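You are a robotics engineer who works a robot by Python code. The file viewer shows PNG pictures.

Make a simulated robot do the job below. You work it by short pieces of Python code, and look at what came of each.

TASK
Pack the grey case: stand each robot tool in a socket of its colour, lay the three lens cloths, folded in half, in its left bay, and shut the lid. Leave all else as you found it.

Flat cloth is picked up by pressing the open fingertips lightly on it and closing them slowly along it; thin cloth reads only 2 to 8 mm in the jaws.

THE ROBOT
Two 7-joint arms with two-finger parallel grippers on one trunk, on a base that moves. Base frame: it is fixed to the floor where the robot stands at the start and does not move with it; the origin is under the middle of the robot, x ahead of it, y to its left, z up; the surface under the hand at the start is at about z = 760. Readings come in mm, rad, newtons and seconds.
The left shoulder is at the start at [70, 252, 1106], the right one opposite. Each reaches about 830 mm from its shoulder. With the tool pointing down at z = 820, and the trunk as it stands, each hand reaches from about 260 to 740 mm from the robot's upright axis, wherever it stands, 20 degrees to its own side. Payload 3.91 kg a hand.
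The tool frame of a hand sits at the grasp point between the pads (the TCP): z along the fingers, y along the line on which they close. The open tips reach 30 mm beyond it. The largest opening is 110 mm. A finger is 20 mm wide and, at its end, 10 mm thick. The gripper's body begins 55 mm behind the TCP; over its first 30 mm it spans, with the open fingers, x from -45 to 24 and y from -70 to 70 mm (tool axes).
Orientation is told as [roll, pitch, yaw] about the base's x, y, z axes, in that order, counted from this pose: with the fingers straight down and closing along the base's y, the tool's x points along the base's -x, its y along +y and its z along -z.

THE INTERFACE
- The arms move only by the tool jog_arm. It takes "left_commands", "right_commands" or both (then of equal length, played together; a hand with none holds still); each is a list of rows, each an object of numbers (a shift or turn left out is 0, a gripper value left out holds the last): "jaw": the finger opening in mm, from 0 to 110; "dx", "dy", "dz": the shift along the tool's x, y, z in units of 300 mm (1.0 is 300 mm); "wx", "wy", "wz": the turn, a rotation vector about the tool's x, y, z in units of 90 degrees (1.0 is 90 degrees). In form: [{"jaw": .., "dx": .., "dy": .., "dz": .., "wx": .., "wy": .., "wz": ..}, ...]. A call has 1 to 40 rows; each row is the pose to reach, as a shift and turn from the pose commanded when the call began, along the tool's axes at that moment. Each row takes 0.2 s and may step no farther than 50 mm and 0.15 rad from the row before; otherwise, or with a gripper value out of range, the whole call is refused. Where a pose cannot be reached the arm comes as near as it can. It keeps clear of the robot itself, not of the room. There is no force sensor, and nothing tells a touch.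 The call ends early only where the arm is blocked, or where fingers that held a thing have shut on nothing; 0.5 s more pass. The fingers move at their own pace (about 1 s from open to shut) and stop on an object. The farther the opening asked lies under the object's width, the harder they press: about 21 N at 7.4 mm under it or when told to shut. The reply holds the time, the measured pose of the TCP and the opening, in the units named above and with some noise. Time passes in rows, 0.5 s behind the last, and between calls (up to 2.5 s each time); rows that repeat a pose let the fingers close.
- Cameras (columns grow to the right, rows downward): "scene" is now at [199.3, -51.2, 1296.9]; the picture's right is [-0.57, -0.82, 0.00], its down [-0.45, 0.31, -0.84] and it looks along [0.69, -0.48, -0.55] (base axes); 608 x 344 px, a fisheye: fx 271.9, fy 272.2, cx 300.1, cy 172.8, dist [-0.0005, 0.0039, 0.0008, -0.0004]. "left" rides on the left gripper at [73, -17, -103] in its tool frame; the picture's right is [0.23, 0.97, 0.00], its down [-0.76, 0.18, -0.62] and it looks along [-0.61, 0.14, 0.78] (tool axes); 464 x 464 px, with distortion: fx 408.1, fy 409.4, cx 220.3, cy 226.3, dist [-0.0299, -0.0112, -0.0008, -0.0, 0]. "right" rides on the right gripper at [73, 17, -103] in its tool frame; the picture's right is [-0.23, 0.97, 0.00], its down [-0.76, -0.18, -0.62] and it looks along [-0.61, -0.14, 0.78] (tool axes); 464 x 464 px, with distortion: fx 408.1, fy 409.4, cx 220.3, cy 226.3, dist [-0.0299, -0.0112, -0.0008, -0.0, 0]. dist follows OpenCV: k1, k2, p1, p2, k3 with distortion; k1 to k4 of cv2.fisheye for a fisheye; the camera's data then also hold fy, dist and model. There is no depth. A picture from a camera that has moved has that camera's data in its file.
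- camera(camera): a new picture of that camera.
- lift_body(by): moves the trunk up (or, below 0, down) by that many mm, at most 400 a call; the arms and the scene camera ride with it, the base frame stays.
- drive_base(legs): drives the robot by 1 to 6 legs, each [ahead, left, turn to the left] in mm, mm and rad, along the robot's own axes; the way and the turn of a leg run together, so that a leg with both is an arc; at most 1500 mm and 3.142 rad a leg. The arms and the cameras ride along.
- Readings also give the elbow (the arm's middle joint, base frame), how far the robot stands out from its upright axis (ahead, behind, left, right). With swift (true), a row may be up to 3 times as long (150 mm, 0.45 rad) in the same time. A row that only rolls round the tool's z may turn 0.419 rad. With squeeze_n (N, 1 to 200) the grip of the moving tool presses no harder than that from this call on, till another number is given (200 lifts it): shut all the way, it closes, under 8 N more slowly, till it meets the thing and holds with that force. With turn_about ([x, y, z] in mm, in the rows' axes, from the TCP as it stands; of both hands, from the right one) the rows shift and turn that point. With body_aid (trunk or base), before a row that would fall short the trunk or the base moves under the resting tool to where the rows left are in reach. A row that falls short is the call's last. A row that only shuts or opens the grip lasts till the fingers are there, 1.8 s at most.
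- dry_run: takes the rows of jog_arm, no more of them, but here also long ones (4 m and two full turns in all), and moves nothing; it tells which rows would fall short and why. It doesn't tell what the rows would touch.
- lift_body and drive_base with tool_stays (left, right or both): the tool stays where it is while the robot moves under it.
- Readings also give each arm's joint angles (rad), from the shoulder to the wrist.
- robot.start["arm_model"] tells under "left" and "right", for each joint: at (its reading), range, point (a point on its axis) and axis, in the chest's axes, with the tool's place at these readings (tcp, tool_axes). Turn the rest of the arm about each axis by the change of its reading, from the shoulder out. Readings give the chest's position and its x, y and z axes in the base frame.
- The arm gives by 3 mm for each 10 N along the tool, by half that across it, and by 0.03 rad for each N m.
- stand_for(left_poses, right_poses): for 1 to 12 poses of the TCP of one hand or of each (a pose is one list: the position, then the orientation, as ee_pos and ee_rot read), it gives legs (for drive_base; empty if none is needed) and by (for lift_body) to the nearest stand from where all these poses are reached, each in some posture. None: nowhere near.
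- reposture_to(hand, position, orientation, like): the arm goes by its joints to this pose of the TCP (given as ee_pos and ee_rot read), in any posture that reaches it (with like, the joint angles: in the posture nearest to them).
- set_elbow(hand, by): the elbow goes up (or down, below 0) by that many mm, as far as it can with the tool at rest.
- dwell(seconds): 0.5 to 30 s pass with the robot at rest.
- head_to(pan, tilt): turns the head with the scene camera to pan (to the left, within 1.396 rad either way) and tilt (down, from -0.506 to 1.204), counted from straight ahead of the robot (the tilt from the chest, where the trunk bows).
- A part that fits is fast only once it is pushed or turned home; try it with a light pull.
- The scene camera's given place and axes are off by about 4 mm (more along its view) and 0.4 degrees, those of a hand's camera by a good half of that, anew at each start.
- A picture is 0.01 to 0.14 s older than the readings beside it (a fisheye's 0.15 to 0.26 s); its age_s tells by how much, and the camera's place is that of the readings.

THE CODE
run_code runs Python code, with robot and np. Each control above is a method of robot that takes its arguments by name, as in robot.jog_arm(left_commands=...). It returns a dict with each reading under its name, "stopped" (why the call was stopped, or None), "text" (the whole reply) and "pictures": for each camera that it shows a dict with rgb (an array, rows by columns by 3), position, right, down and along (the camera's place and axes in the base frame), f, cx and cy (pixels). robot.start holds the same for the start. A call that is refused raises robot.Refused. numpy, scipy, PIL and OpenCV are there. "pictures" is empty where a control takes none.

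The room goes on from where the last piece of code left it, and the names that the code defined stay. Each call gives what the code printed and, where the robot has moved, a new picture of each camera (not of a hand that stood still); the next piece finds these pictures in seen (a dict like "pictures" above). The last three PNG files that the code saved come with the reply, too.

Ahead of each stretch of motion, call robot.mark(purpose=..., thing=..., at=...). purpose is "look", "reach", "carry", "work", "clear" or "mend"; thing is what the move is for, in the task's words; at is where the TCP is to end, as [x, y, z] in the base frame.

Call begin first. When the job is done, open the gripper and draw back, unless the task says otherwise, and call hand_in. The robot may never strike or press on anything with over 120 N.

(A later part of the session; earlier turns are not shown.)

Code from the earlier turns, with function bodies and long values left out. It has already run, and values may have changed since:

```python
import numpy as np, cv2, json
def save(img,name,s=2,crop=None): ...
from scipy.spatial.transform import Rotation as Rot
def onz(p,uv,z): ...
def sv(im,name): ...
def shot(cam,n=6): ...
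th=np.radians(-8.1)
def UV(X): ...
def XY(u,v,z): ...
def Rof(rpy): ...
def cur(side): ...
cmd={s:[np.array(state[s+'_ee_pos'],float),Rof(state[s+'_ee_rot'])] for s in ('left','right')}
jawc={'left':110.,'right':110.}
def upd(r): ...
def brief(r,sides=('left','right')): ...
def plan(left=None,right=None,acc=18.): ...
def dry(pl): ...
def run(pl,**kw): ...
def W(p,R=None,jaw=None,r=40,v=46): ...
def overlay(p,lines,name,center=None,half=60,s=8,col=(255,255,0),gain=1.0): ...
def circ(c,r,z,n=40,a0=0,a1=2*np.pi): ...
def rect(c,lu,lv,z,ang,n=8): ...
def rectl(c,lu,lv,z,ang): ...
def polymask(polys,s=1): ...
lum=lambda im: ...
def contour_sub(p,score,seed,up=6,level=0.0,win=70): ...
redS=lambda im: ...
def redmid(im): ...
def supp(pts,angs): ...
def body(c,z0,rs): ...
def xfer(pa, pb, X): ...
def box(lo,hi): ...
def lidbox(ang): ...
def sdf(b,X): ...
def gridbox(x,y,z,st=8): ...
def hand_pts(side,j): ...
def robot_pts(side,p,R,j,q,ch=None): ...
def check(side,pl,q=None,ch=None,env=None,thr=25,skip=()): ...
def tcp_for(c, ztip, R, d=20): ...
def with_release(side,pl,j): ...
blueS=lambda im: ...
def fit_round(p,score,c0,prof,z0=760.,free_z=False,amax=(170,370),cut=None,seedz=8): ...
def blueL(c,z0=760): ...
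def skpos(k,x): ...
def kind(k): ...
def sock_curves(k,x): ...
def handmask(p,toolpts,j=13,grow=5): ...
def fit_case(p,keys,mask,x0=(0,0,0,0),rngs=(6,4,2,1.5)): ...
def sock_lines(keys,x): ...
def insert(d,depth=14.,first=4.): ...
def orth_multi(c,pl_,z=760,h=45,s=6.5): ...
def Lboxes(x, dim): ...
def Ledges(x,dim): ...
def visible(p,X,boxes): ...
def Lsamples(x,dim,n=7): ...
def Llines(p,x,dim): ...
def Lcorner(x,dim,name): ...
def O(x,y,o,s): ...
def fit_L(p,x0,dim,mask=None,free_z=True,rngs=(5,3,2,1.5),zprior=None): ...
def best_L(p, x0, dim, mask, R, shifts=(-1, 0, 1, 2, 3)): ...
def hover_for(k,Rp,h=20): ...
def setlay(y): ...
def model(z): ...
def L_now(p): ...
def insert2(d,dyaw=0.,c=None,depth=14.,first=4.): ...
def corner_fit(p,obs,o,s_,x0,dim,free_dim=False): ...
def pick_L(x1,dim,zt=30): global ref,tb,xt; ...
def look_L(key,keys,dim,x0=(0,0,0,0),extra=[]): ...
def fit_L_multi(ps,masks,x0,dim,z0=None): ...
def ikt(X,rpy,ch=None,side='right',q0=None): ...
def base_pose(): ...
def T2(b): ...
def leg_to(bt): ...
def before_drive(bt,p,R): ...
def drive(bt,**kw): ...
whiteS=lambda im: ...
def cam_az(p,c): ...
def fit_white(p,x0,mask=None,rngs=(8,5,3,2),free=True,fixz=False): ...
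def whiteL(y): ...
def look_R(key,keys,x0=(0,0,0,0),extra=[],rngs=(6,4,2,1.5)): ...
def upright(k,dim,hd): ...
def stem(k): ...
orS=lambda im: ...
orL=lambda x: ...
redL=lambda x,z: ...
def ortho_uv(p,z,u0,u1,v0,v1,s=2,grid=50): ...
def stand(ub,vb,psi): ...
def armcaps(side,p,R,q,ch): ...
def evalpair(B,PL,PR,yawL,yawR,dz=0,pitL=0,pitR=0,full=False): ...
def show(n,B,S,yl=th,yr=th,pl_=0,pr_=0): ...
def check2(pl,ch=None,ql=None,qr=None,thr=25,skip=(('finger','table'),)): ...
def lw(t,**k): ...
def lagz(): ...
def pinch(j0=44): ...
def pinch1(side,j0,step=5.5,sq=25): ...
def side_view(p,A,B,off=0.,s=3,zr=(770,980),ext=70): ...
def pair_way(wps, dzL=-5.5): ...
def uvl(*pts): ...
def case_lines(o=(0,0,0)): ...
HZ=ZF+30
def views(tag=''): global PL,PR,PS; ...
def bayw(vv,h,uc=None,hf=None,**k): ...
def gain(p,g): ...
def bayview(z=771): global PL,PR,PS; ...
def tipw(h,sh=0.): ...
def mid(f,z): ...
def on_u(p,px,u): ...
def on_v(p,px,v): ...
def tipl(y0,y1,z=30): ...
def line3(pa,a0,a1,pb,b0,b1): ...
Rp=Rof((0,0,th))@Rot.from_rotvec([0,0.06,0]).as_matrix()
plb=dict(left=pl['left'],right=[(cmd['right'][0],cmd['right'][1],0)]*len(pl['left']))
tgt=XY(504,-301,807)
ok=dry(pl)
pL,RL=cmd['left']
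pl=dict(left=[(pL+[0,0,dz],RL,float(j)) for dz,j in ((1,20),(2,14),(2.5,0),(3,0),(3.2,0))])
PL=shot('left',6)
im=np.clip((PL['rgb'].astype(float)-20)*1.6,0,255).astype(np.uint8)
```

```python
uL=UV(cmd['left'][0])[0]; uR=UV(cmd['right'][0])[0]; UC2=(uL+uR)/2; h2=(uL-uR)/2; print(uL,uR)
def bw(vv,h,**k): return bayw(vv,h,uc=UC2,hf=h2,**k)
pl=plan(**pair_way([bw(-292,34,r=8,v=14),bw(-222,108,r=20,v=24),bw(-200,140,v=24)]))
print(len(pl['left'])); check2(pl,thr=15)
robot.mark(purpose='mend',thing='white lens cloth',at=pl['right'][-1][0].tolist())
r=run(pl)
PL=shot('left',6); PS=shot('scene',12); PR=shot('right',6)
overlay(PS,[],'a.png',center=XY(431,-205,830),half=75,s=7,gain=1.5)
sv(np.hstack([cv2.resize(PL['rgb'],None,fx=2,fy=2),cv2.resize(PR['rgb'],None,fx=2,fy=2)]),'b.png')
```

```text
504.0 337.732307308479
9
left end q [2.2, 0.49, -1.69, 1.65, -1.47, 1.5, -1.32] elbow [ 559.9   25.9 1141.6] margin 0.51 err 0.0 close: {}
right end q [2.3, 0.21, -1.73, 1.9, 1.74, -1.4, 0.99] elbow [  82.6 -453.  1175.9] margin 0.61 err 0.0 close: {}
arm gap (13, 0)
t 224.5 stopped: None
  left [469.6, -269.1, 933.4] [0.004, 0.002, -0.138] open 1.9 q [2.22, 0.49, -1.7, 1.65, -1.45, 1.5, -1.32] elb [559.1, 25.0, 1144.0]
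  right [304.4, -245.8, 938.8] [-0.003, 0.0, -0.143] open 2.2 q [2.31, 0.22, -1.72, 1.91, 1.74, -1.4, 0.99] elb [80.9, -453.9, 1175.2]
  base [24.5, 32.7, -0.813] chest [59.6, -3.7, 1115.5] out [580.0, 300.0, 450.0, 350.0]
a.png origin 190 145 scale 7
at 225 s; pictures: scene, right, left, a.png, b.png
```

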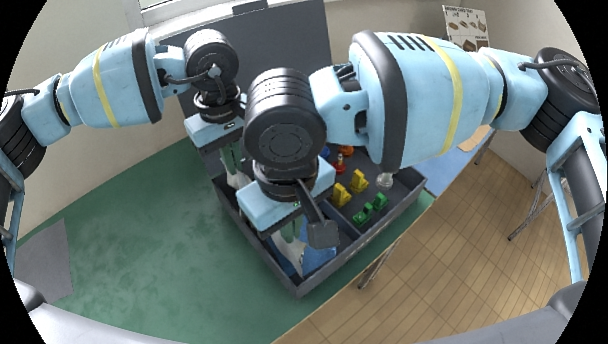

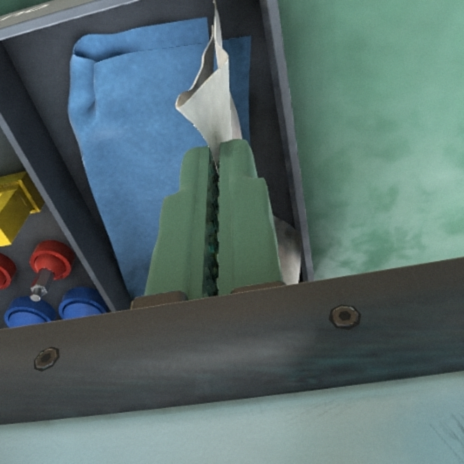

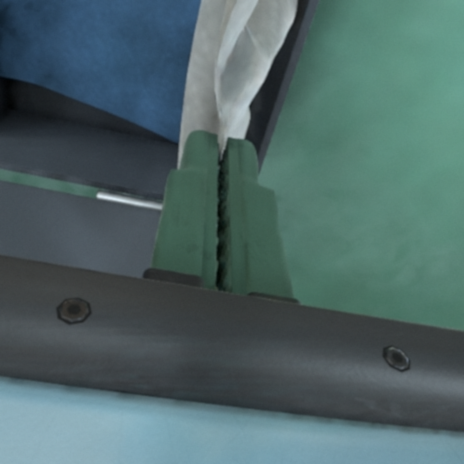

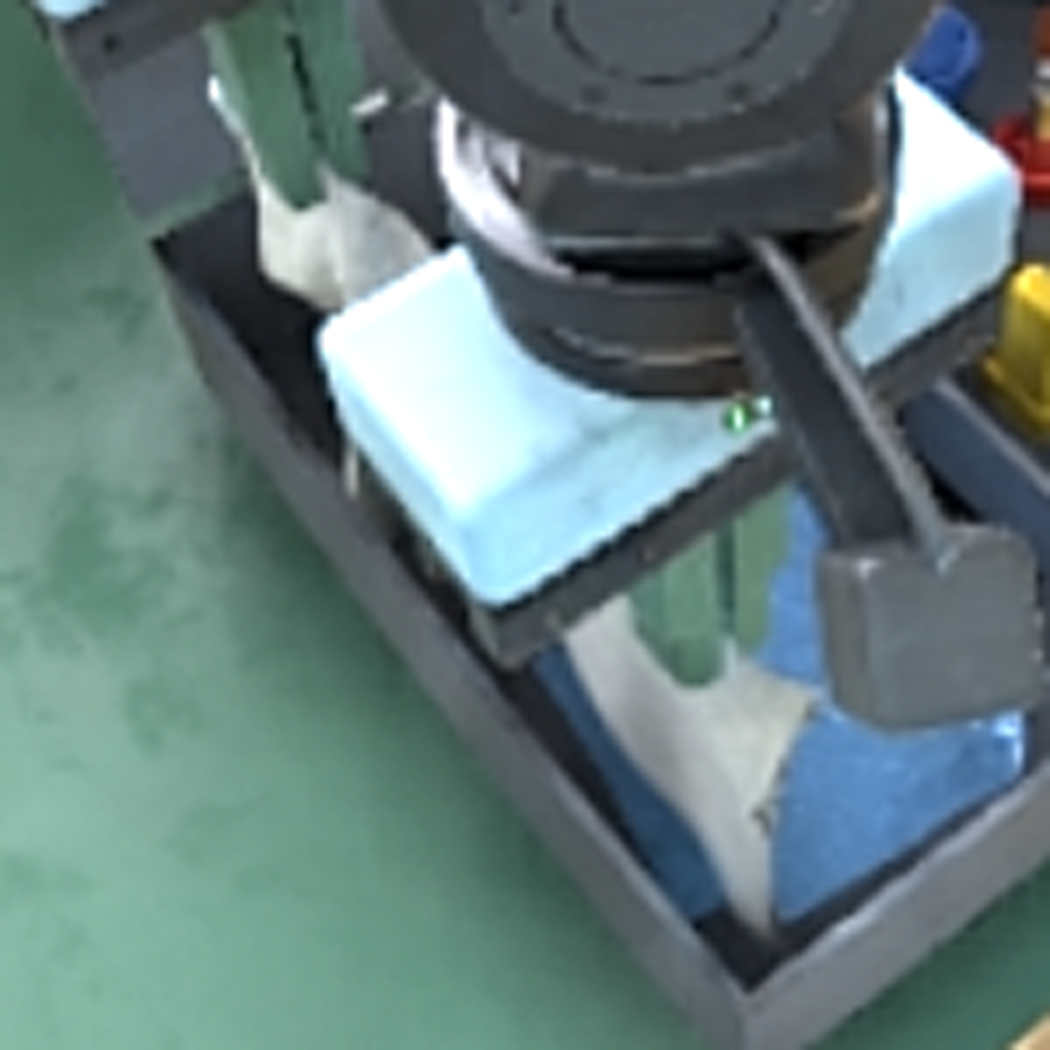

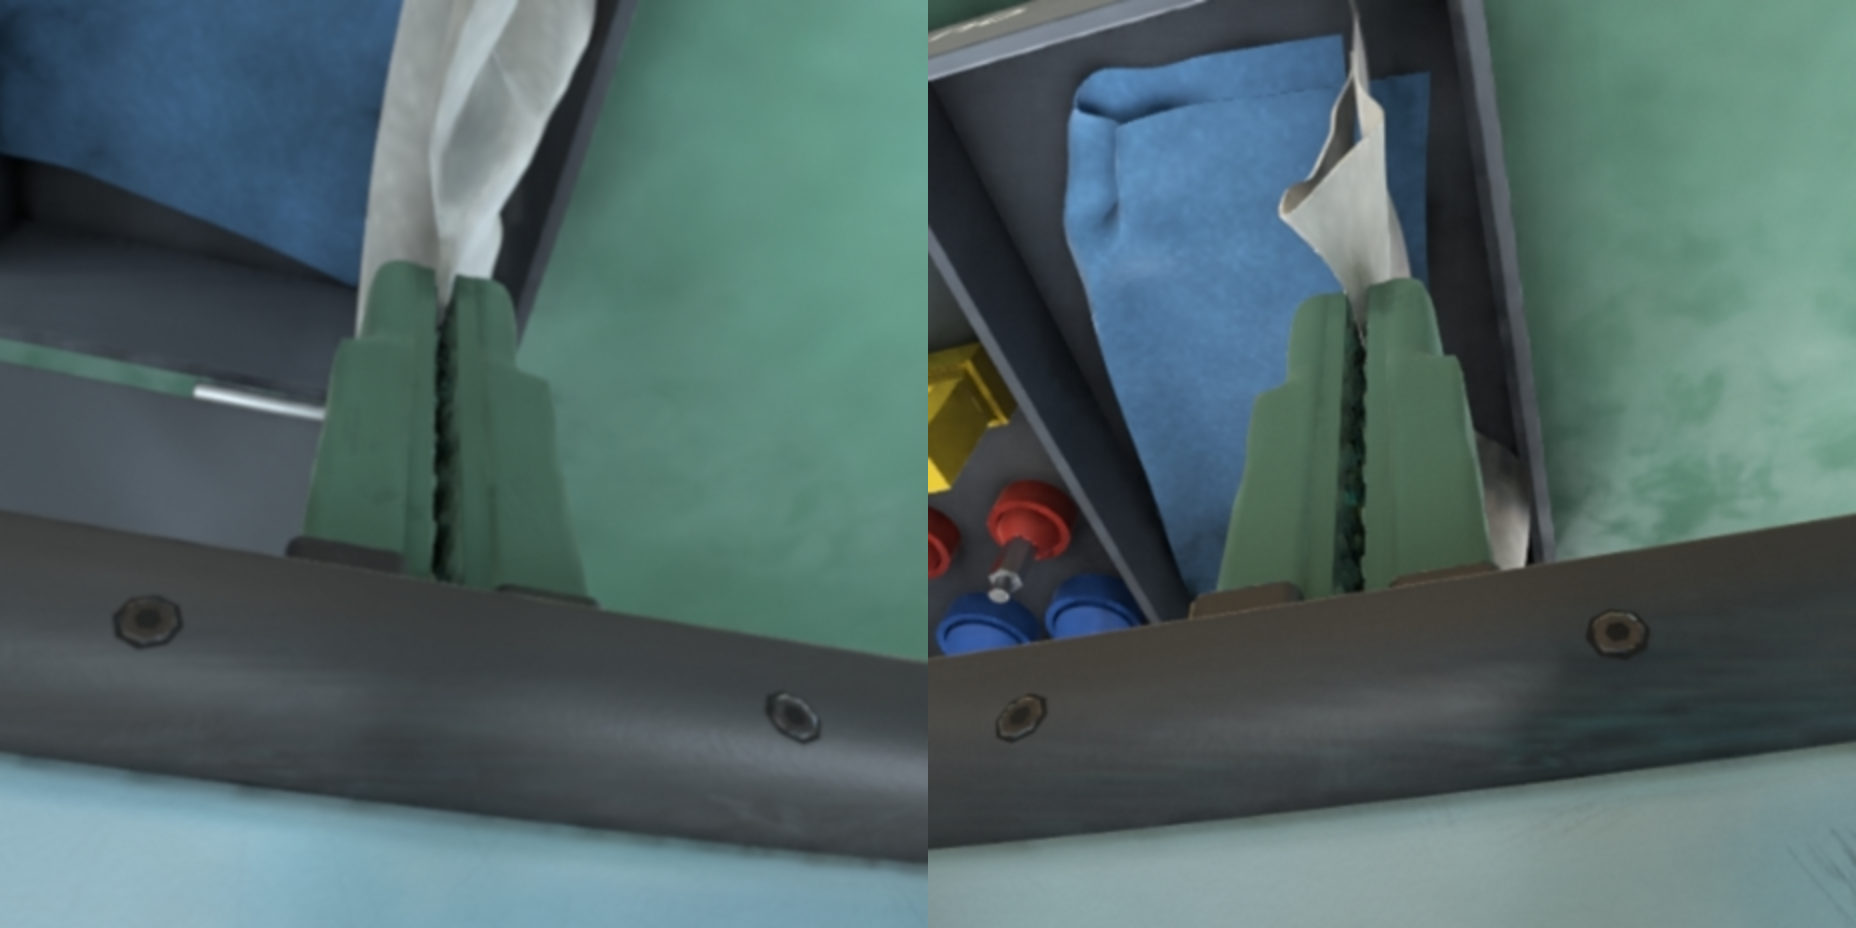

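```python
PS=shot('scene',24)
pL,RL=cur('left')
ps=dict(PS); ps['cx']=PS['cx']-3.3; ps['cy']=PS['cy']-3.6
ideal=np.array([XY(u,-200,z) for u,z in ((555,915),(555,795),(430,795),(430,915),(555,915))])
overlay(ps,[tipl(1,11),ideal],'a.png',center=(236,185),half=42,s=12,gain=1.5)
im=np.clip((PL['rgb'].astype(float)-80)*2.0,0,255).astype(np.uint8); save(im,'b.png',5,crop=(140,0,340,200))
im=np.clip((PR['rgb'].astype(float)-30)*1.8,0,255).astype(np.uint8); save(im,'c.png',4,crop=(150,0,340,300))
for px in ((220.3,157.4),(226.8,173),(226.5,183),(238,189),(240,212)):
    print(px,[np.round(on_v(ps,px,v)).tolist() for v in (-175,-185,-195,-205)])
print('right cam bulge',[np.round(UV(onz(PR,(297,235),z))).tolist() for z in (780,810,840,870)])
print('left cam bulge',[np.round(UV(onz(PL,(297,12),z))).tolist() for z in (780,810,840,870)])
```

```text
a.png origin 194 143 scale 12
(220.3, 157.4) [[482.0, -175.0, 970.0], [518.0, -185.0, 935.0], [553.0, -195.0, 899.0], [589.0, -205.0, 864.0]]
(226.8, 173) [[471.0, -175.0, 943.0], [505.0, -185.0, 904.0], [540.0, -195.0, 865.0], [574.0, -205.0, 826.0]]
(226.5, 183) [[492.0, -175.0, 896.0], [528.0, -185.0, 851.0], [565.0, -195.0, 807.0], [602.0, -205.0, 763.0]]
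(238, 189) [[436.0, -175.0, 936.0], [466.0, -185.0, 896.0], [497.0, -195.0, 856.0], [527.0, -205.0, 817.0]]
(240, 212) [[463.0, -175.0, 834.0], [496.0, -185.0, 783.0], [530.0, -195.0, 731.0], [563.0, -205.0, 680.0]]
right cam bulge [[488.0, -171.0, 780.0], [462.0, -173.0, 810.0], [436.0, -174.0, 840.0], [410.0, -175.0, 870.0]]
left cam bulge [[467.0, -163.0, 780.0], [463.0, -169.0, 810.0], [459.0, -176.0, 840.0], [454.0, -182.0, 870.0]]
at 226 s; pictures: a.png, b.png, c.png
```

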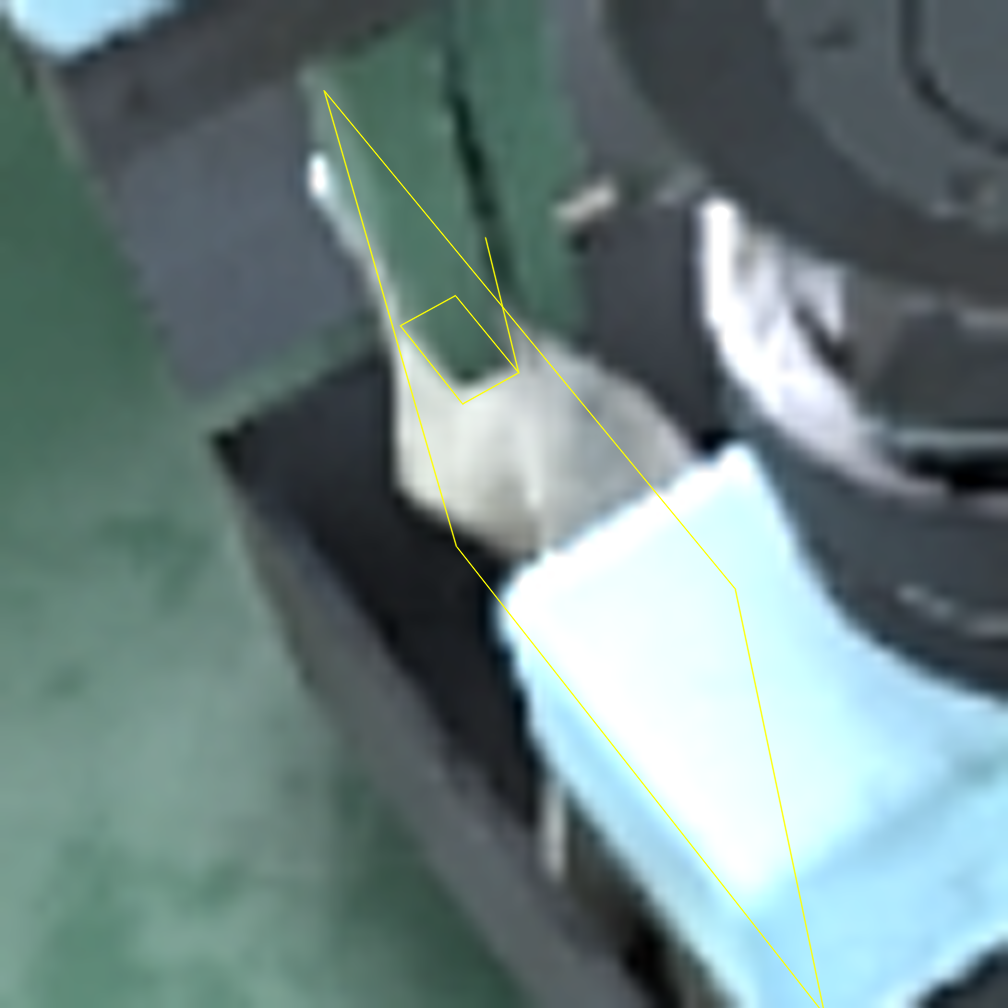

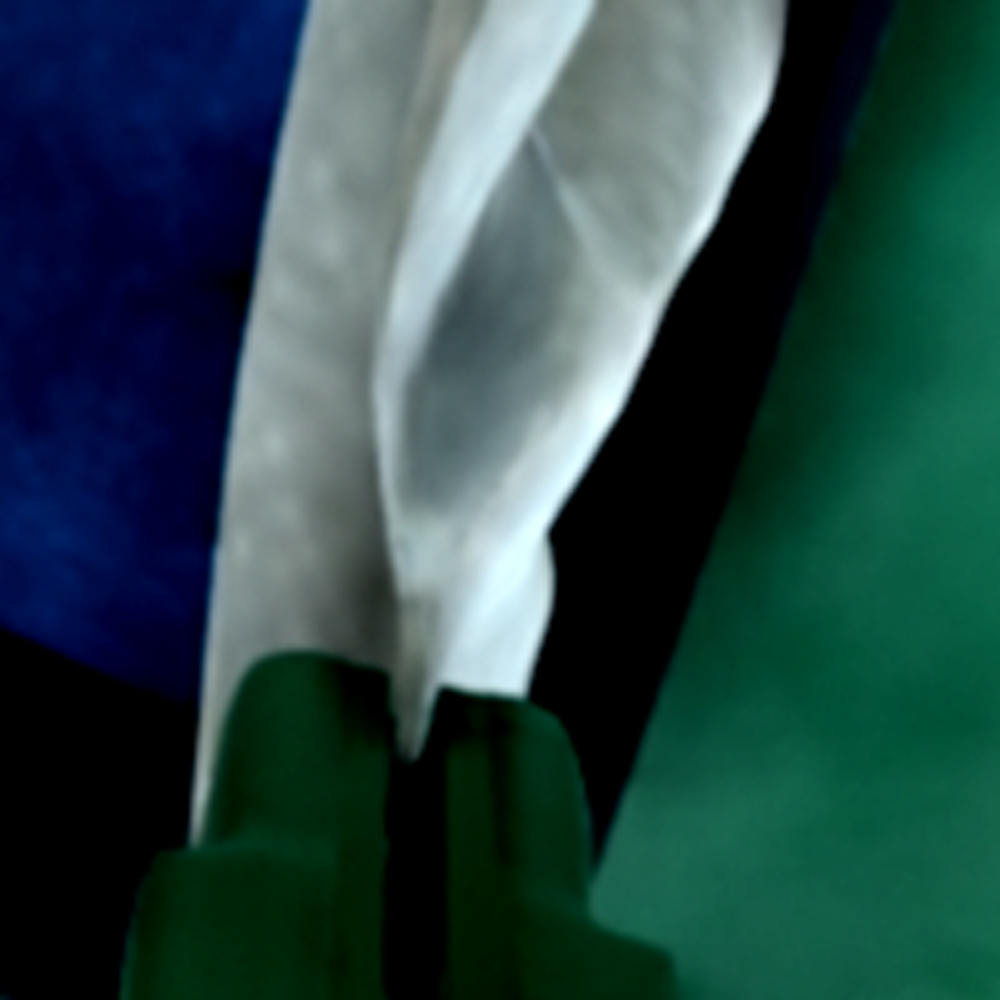

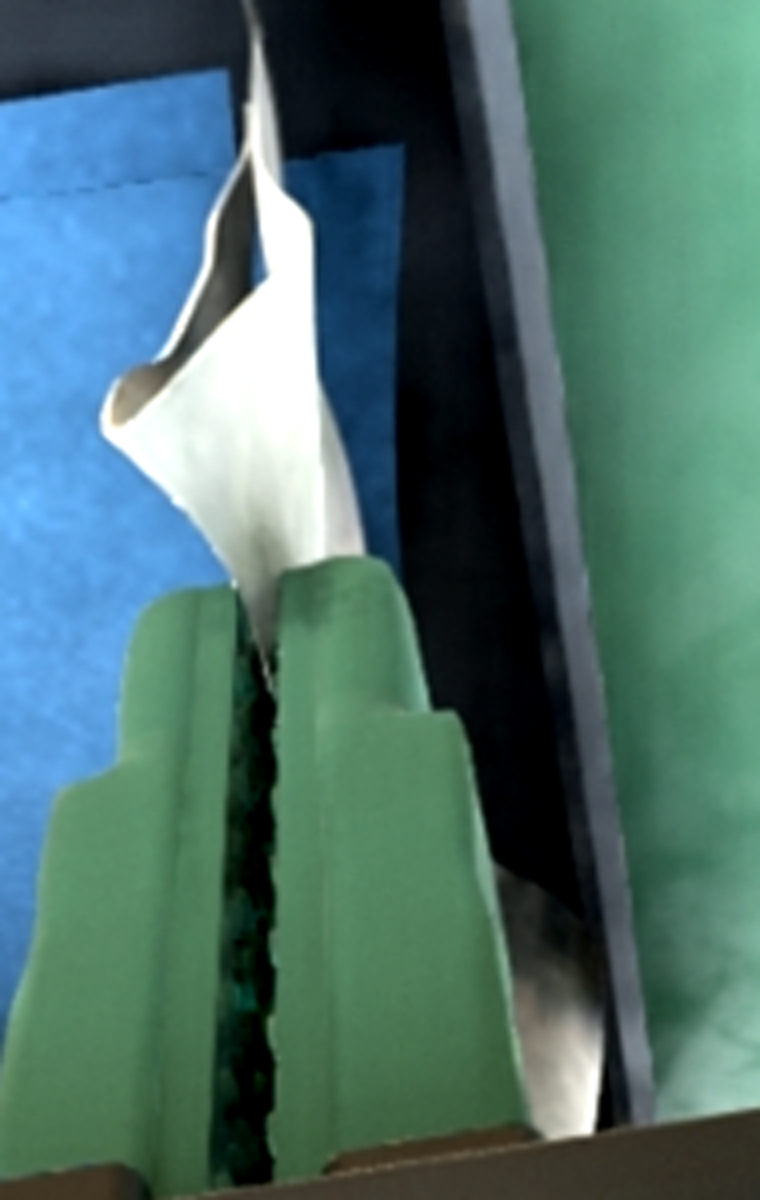

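```python
UC2=(uL+7+uR)/2; h2=(uL+7-uR)/2
pl=plan(**pair_way([bw(-190,124,v=10)]))
r=run(pl)
PL=shot('left',6); PS=shot('scene',16); PR=shot('right',6)
ps=dict(PS); ps['cx']=PS['cx']-3.3; ps['cy']=PS['cy']-3.6
overlay(ps,[],'a.png',center=XY(431,-205,830),half=75,s=7,gain=1.5)
sv(np.hstack([cv2.resize(PL['rgb'],None,fx=2,fy=2),cv2.resize(PR['rgb'],None,fx=2,fy=2)]),'b.png')
```

```text
t 226.8 stopped: None
  left [477.5, -260.1, 917.4] [0.004, 0.004, -0.138] open 1.9 q [2.2, 0.52, -1.72, 1.67, -1.48, 1.48, -1.33] elb [563.9, 33.9, 1135.1]
  right [307.0, -235.9, 923.4] [-0.004, -0.004, -0.143] open 2.2 q [2.3, 0.18, -1.76, 1.91, 1.72, -1.37, 1.02] elb [89.9, -448.1, 1171.1]
  base [24.5, 32.7, -0.813] chest [59.8, -3.7, 1114.8] out [580.0, 300.0, 460.0, 340.0]
a.png origin 187 141 scale 7
at 227 s; pictures: scene, right, left, a.png, b.png
```

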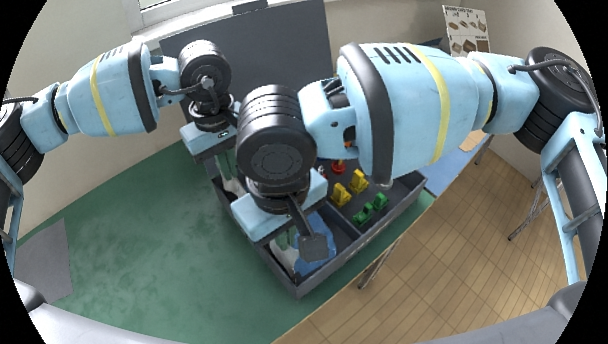

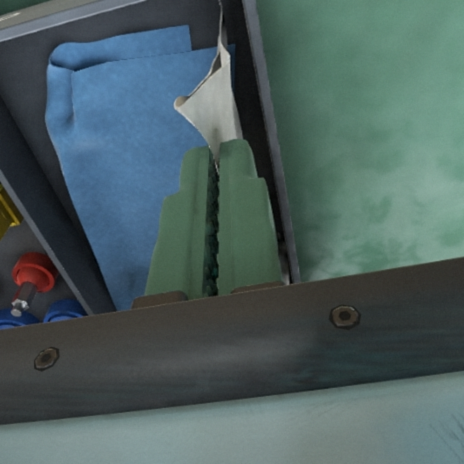

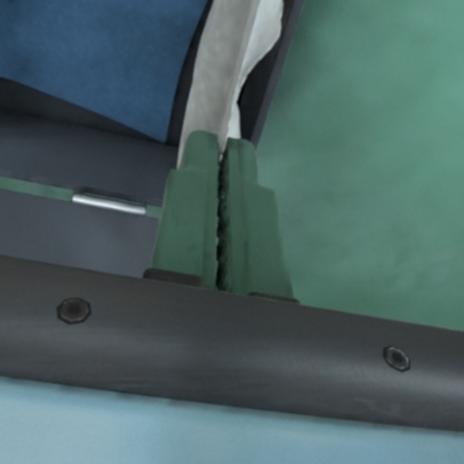

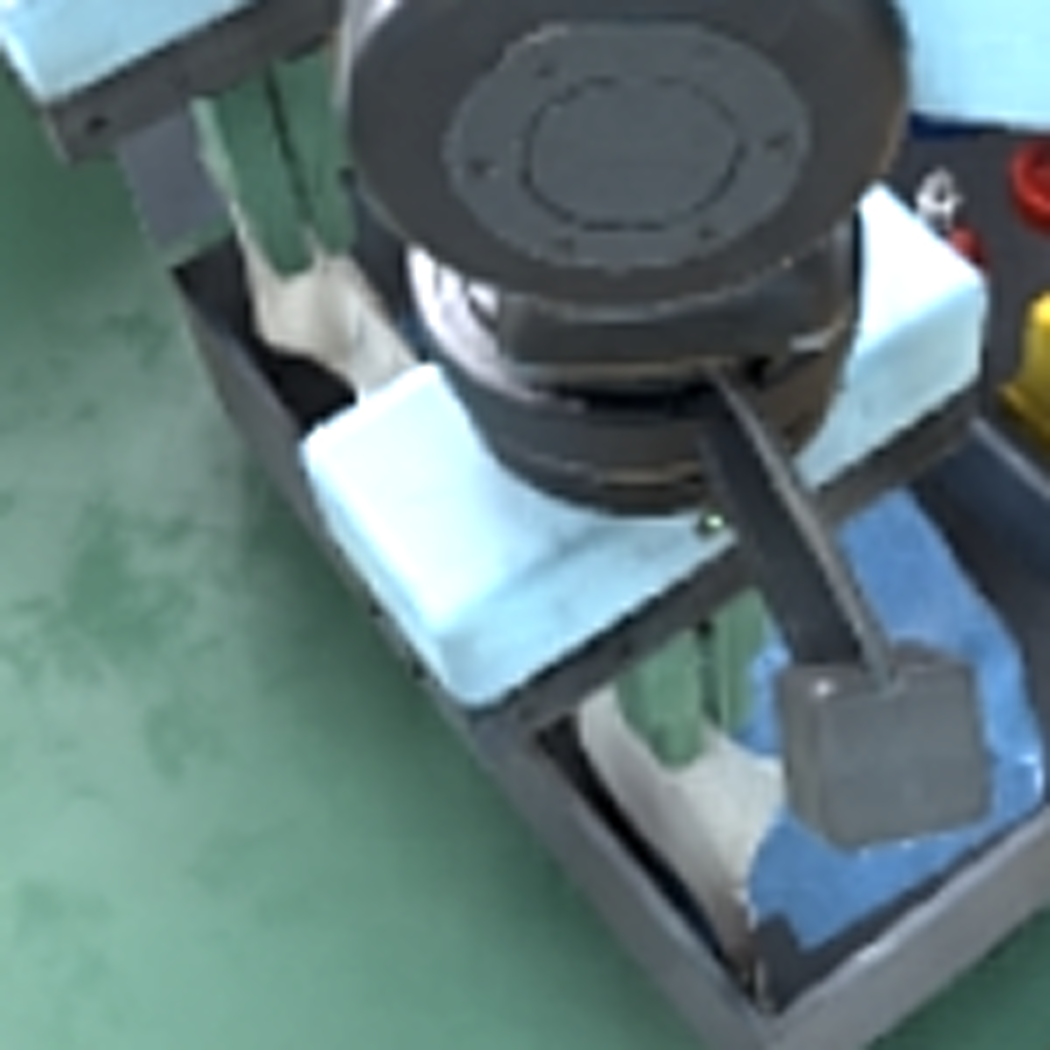

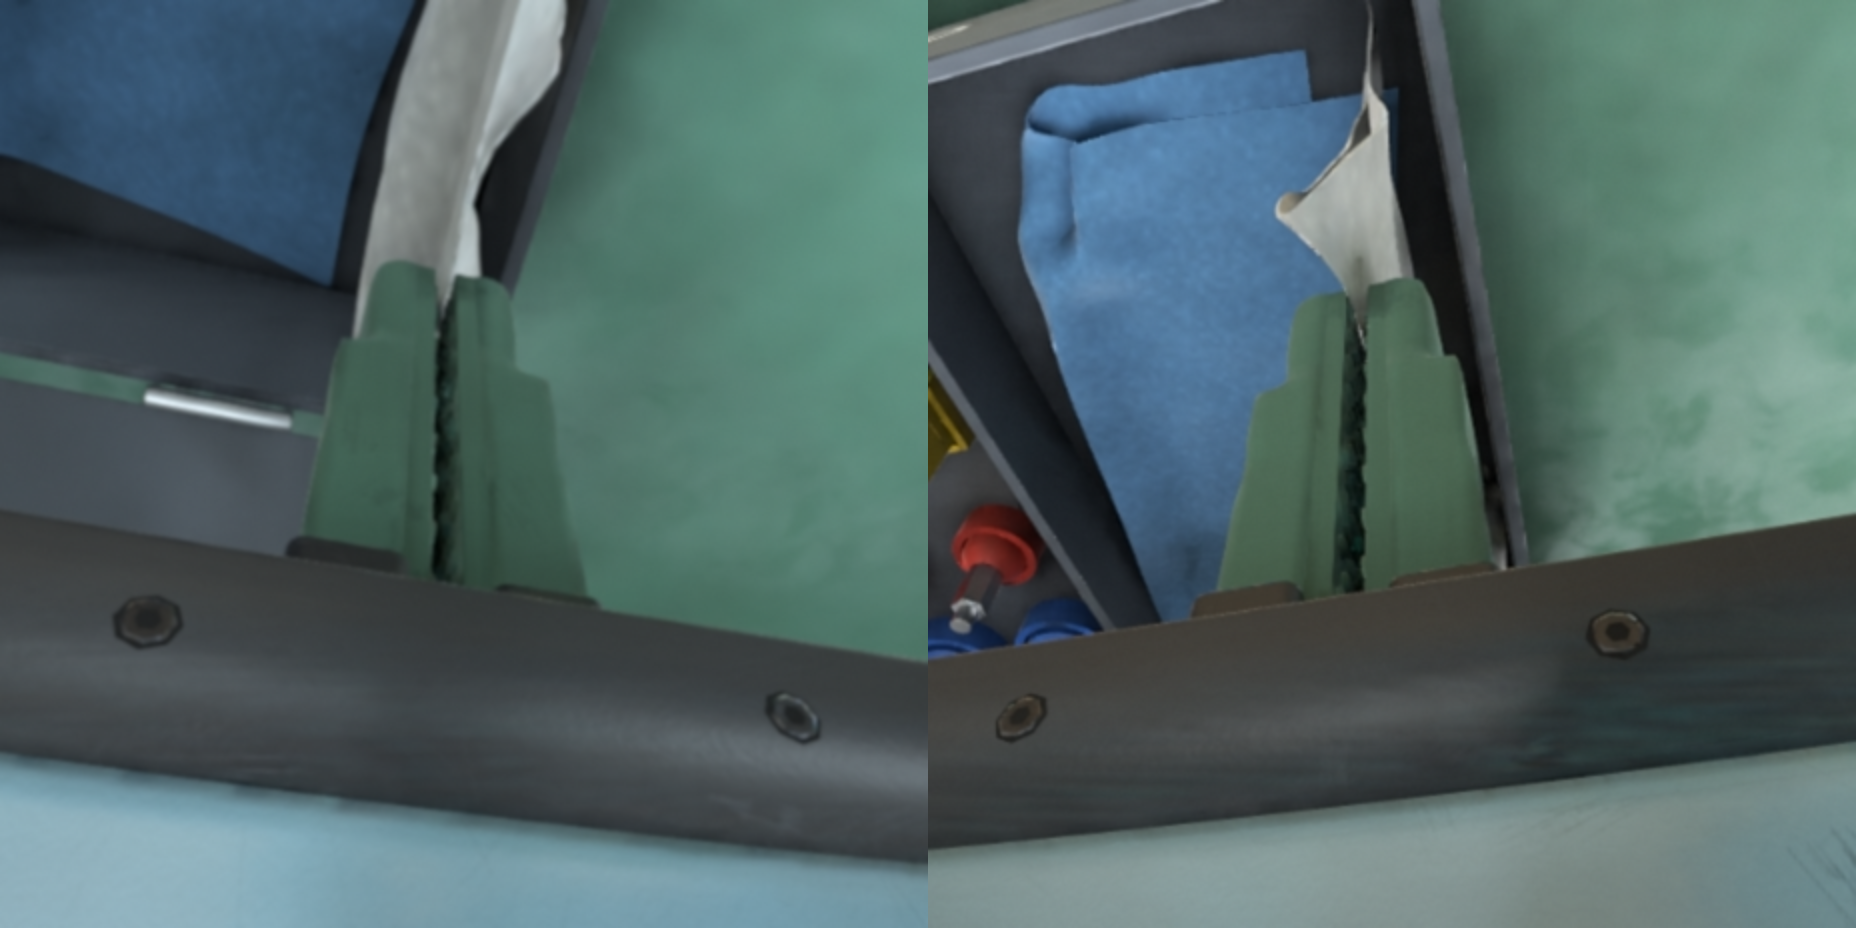

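```python
pl=plan(**pair_way([bw(-184,109,r=5,v=10),bw(-214,97,r=15,v=15),bw(-289,21,r=6,v=16),bw(-297,15,v=10)]))
print(len(pl['left'])); check2(pl,thr=15)
robot.mark(purpose='carry',thing='white lens cloth',at=pl['right'][-1][0].tolist())
r=run(pl); bayview(776)
```

```text
12
left end q [1.99, 0.16, -1.77, 1.13, -1.56, 1.34, -1.49] elbow [ 499.5  -67.6 1068.5] margin 0.55 err 0.0 close: {}
right end q [2.13, 0.37, -1.94, 1.81, 1.53, -1.22, 0.77] elbow [  41.7 -486.9 1109.9] margin 0.57 err 0.0 close: {}
arm gap (20, 0)
t 230.0 stopped: None
  left [462.1, -365.8, 808.6] [0.005, 0.002, -0.141] open 1.9 q [2.0, 0.15, -1.78, 1.13, -1.55, 1.34, -1.49] elb [499.0, -69.1, 1069.7]
  right [291.3, -342.8, 813.1] [-0.003, -0.002, -0.145] open 2.2 q [2.13, 0.37, -1.94, 1.82, 1.53, -1.23, 0.78] elb [40.0, -487.9, 1108.9]
  base [24.5, 32.7, -0.813] chest [59.8, -3.9, 1113.6] out [650.0, 300.0, 350.0, 410.0]
at 230 s; pictures: scene, right, left, a.png, b.png
```

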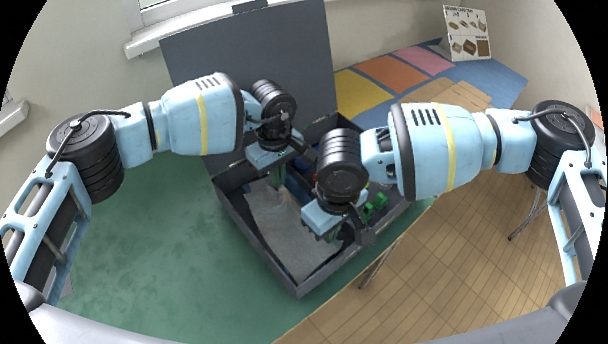

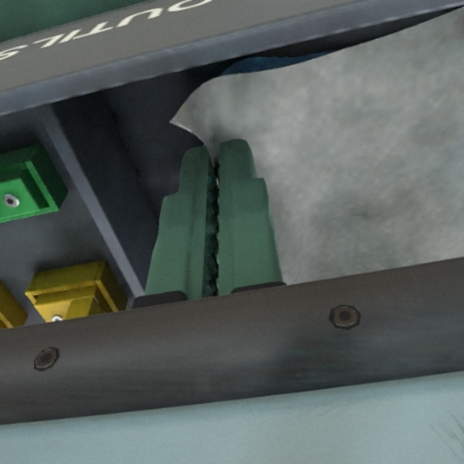

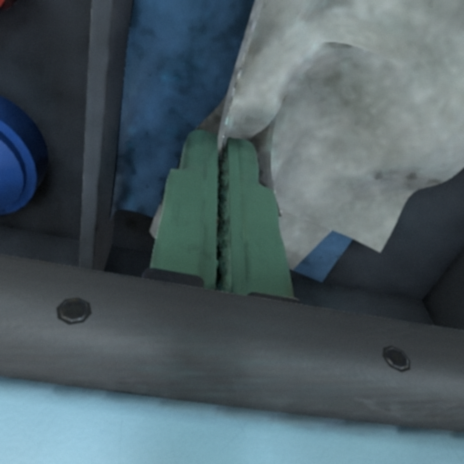

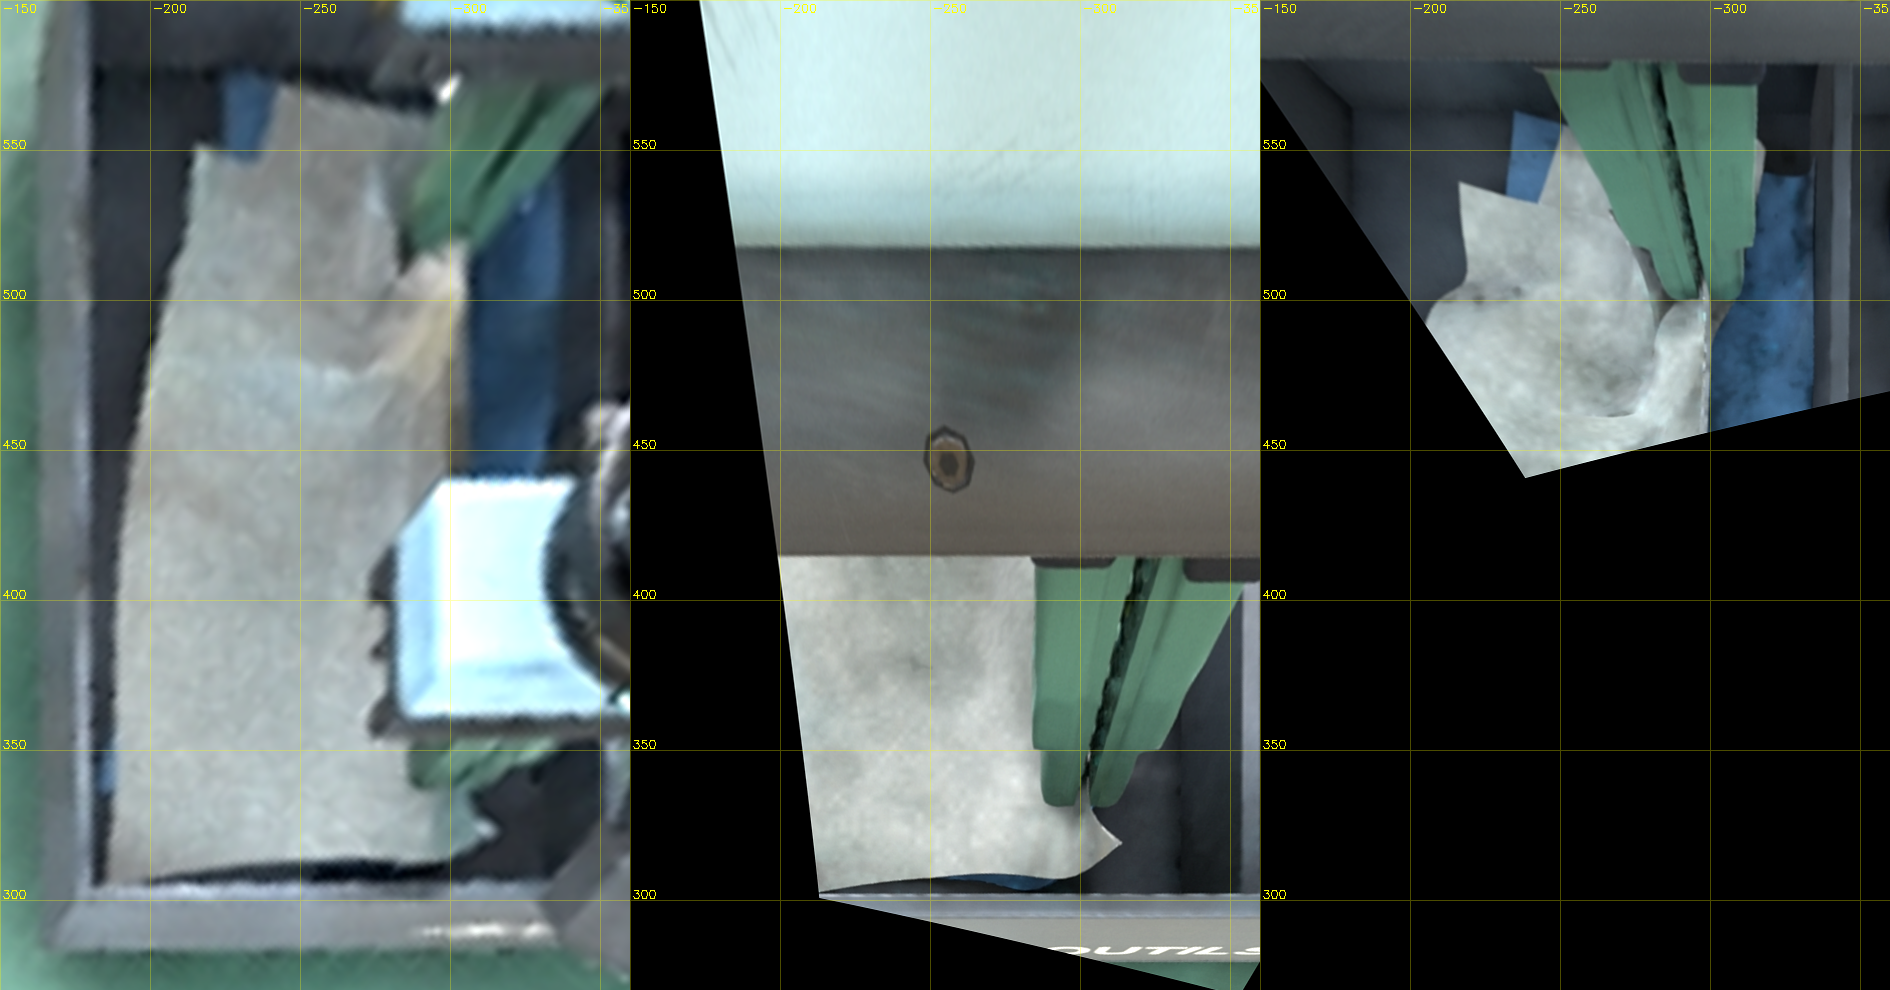

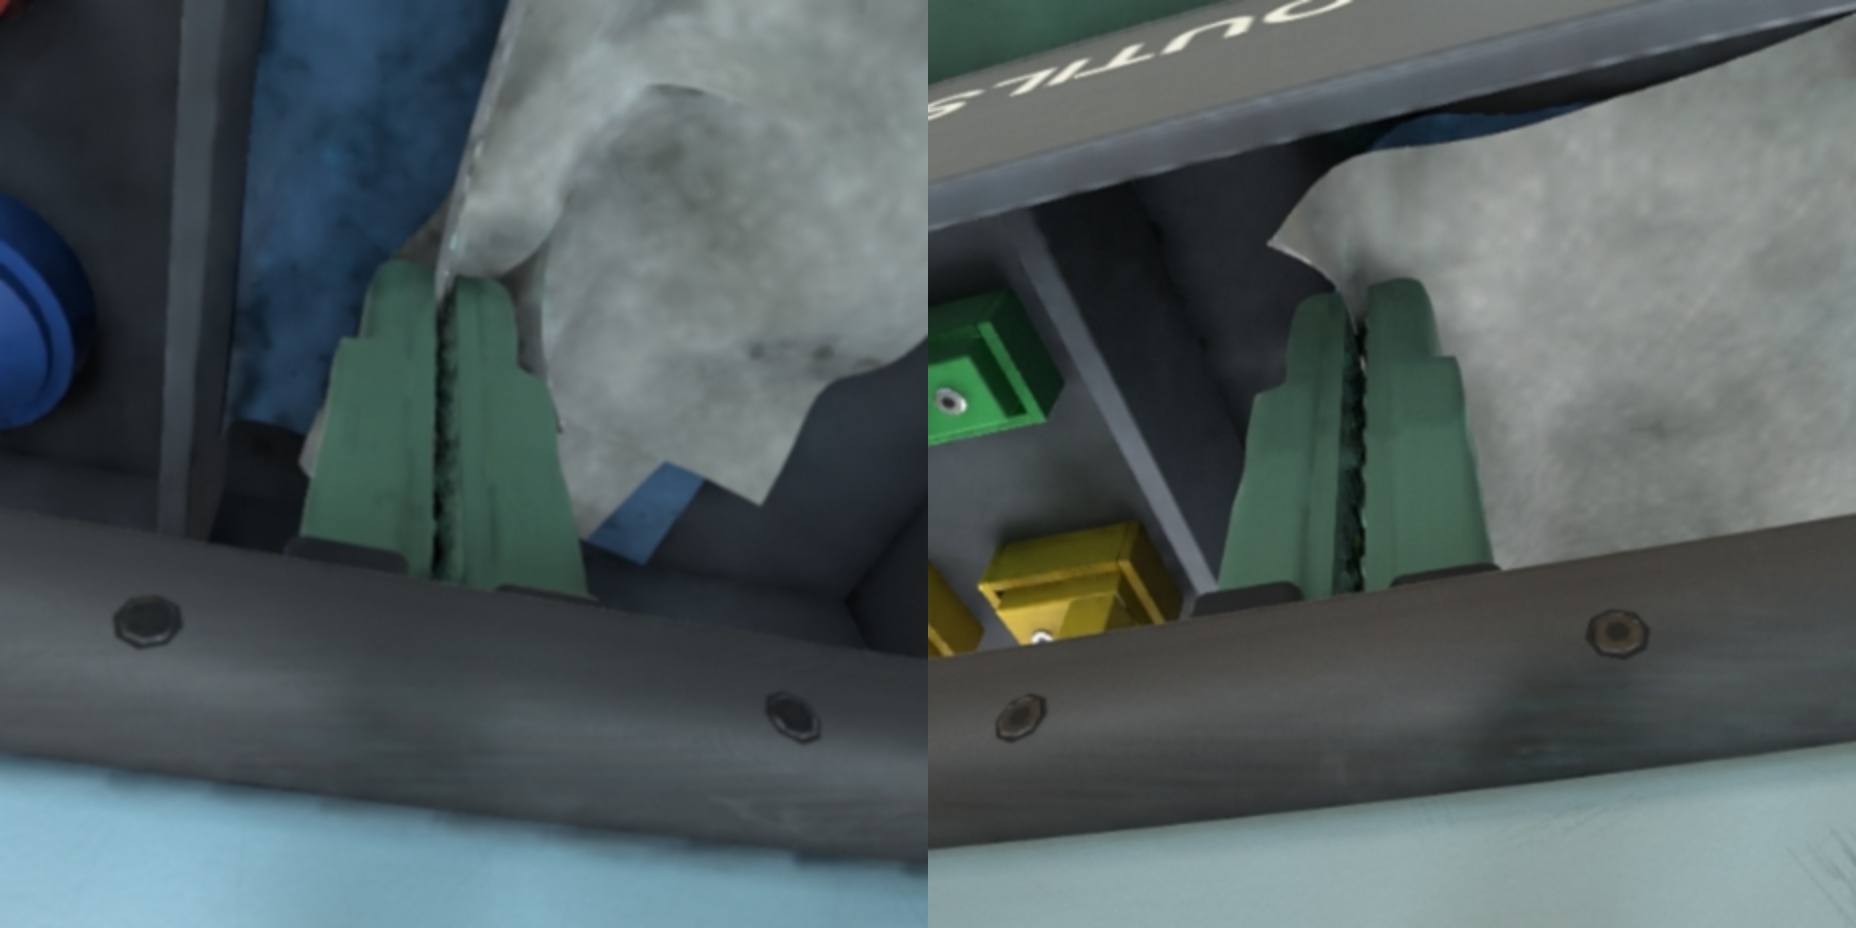

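```python
robot.mark(purpose='clear',thing='white lens cloth',at=XY(UC2-h2,-296,HZ+75).tolist())
rows=[{'jaw':18.}]
r=robot.jog_arm(left_commands=rows,right_commands=rows); upd(r); jawc['left']=jawc['right']=18; brief(r)
pl=plan(left=[W(XY(uL+7,-300,HZ+32-5.5),None,jaw=18,r=10,v=14),W(XY(uL+7,-270,HZ+70-5.5),None,jaw=40,v=22)],
        right=[W(XY(uR,-300,HZ+32),None,jaw=18,r=10,v=14),W(XY(uR-22,-270,HZ+85),None,jaw=40,v=22)])
check2(pl,thr=15)
r=run(pl); bayview(774)
```

```text
t 230.7 stopped: None
  left [463.1, -366.0, 808.1] [0.005, 0.002, -0.14] open 18.0 q [2.0, 0.16, -1.78, 1.13, -1.55, 1.34, -1.49] elb [499.0, -69.1, 1069.7]
  right [291.0, -342.7, 814.2] [-0.003, -0.002, -0.145] open 18.3 q [2.13, 0.37, -1.93, 1.82, 1.53, -1.23, 0.78] elb [40.0, -487.9, 1108.9]
  base [24.5, 32.7, -0.813] chest [60.0, -3.9, 1113.5] out [650.0, 300.0, 350.0, 410.0]
left end q [2.1, 0.27, -1.75, 1.32, -1.51, 1.4, -1.43] elbow [ 524.9  -40.  1102.7] margin 0.56 err 0.0 close: {('finger', 'div'): (9, 1)}
right end q [2.26, 0.39, -1.85, 1.97, 1.64, -1.31, 0.87] elbow [  32.8 -488.1 1149.6] margin 0.55 err 0.0 close: {('finger', 'div'): (9, 1)}
arm gap (20, 0)
t 232.1 stopped: None
  left [466.8, -339.7, 863.0] [0.003, 0.002, -0.14] open 40.0 q [2.1, 0.27, -1.74, 1.32, -1.52, 1.41, -1.42] elb [524.0, -41.0, 1101.1]
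  right [273.1, -312.9, 884.0] [-0.003, -0.004, -0.145] open 40.3 q [2.26, 0.4, -1.85, 1.97, 1.64, -1.31, 0.88] elb [31.1, -488.9, 1149.9]
  base [24.5, 32.7, -0.813] chest [60.0, -4.1, 1112.6] out [630.0, 300.0, 380.0, 420.0]
at 232 s; pictures: scene, right, left, a.png, b.png
```

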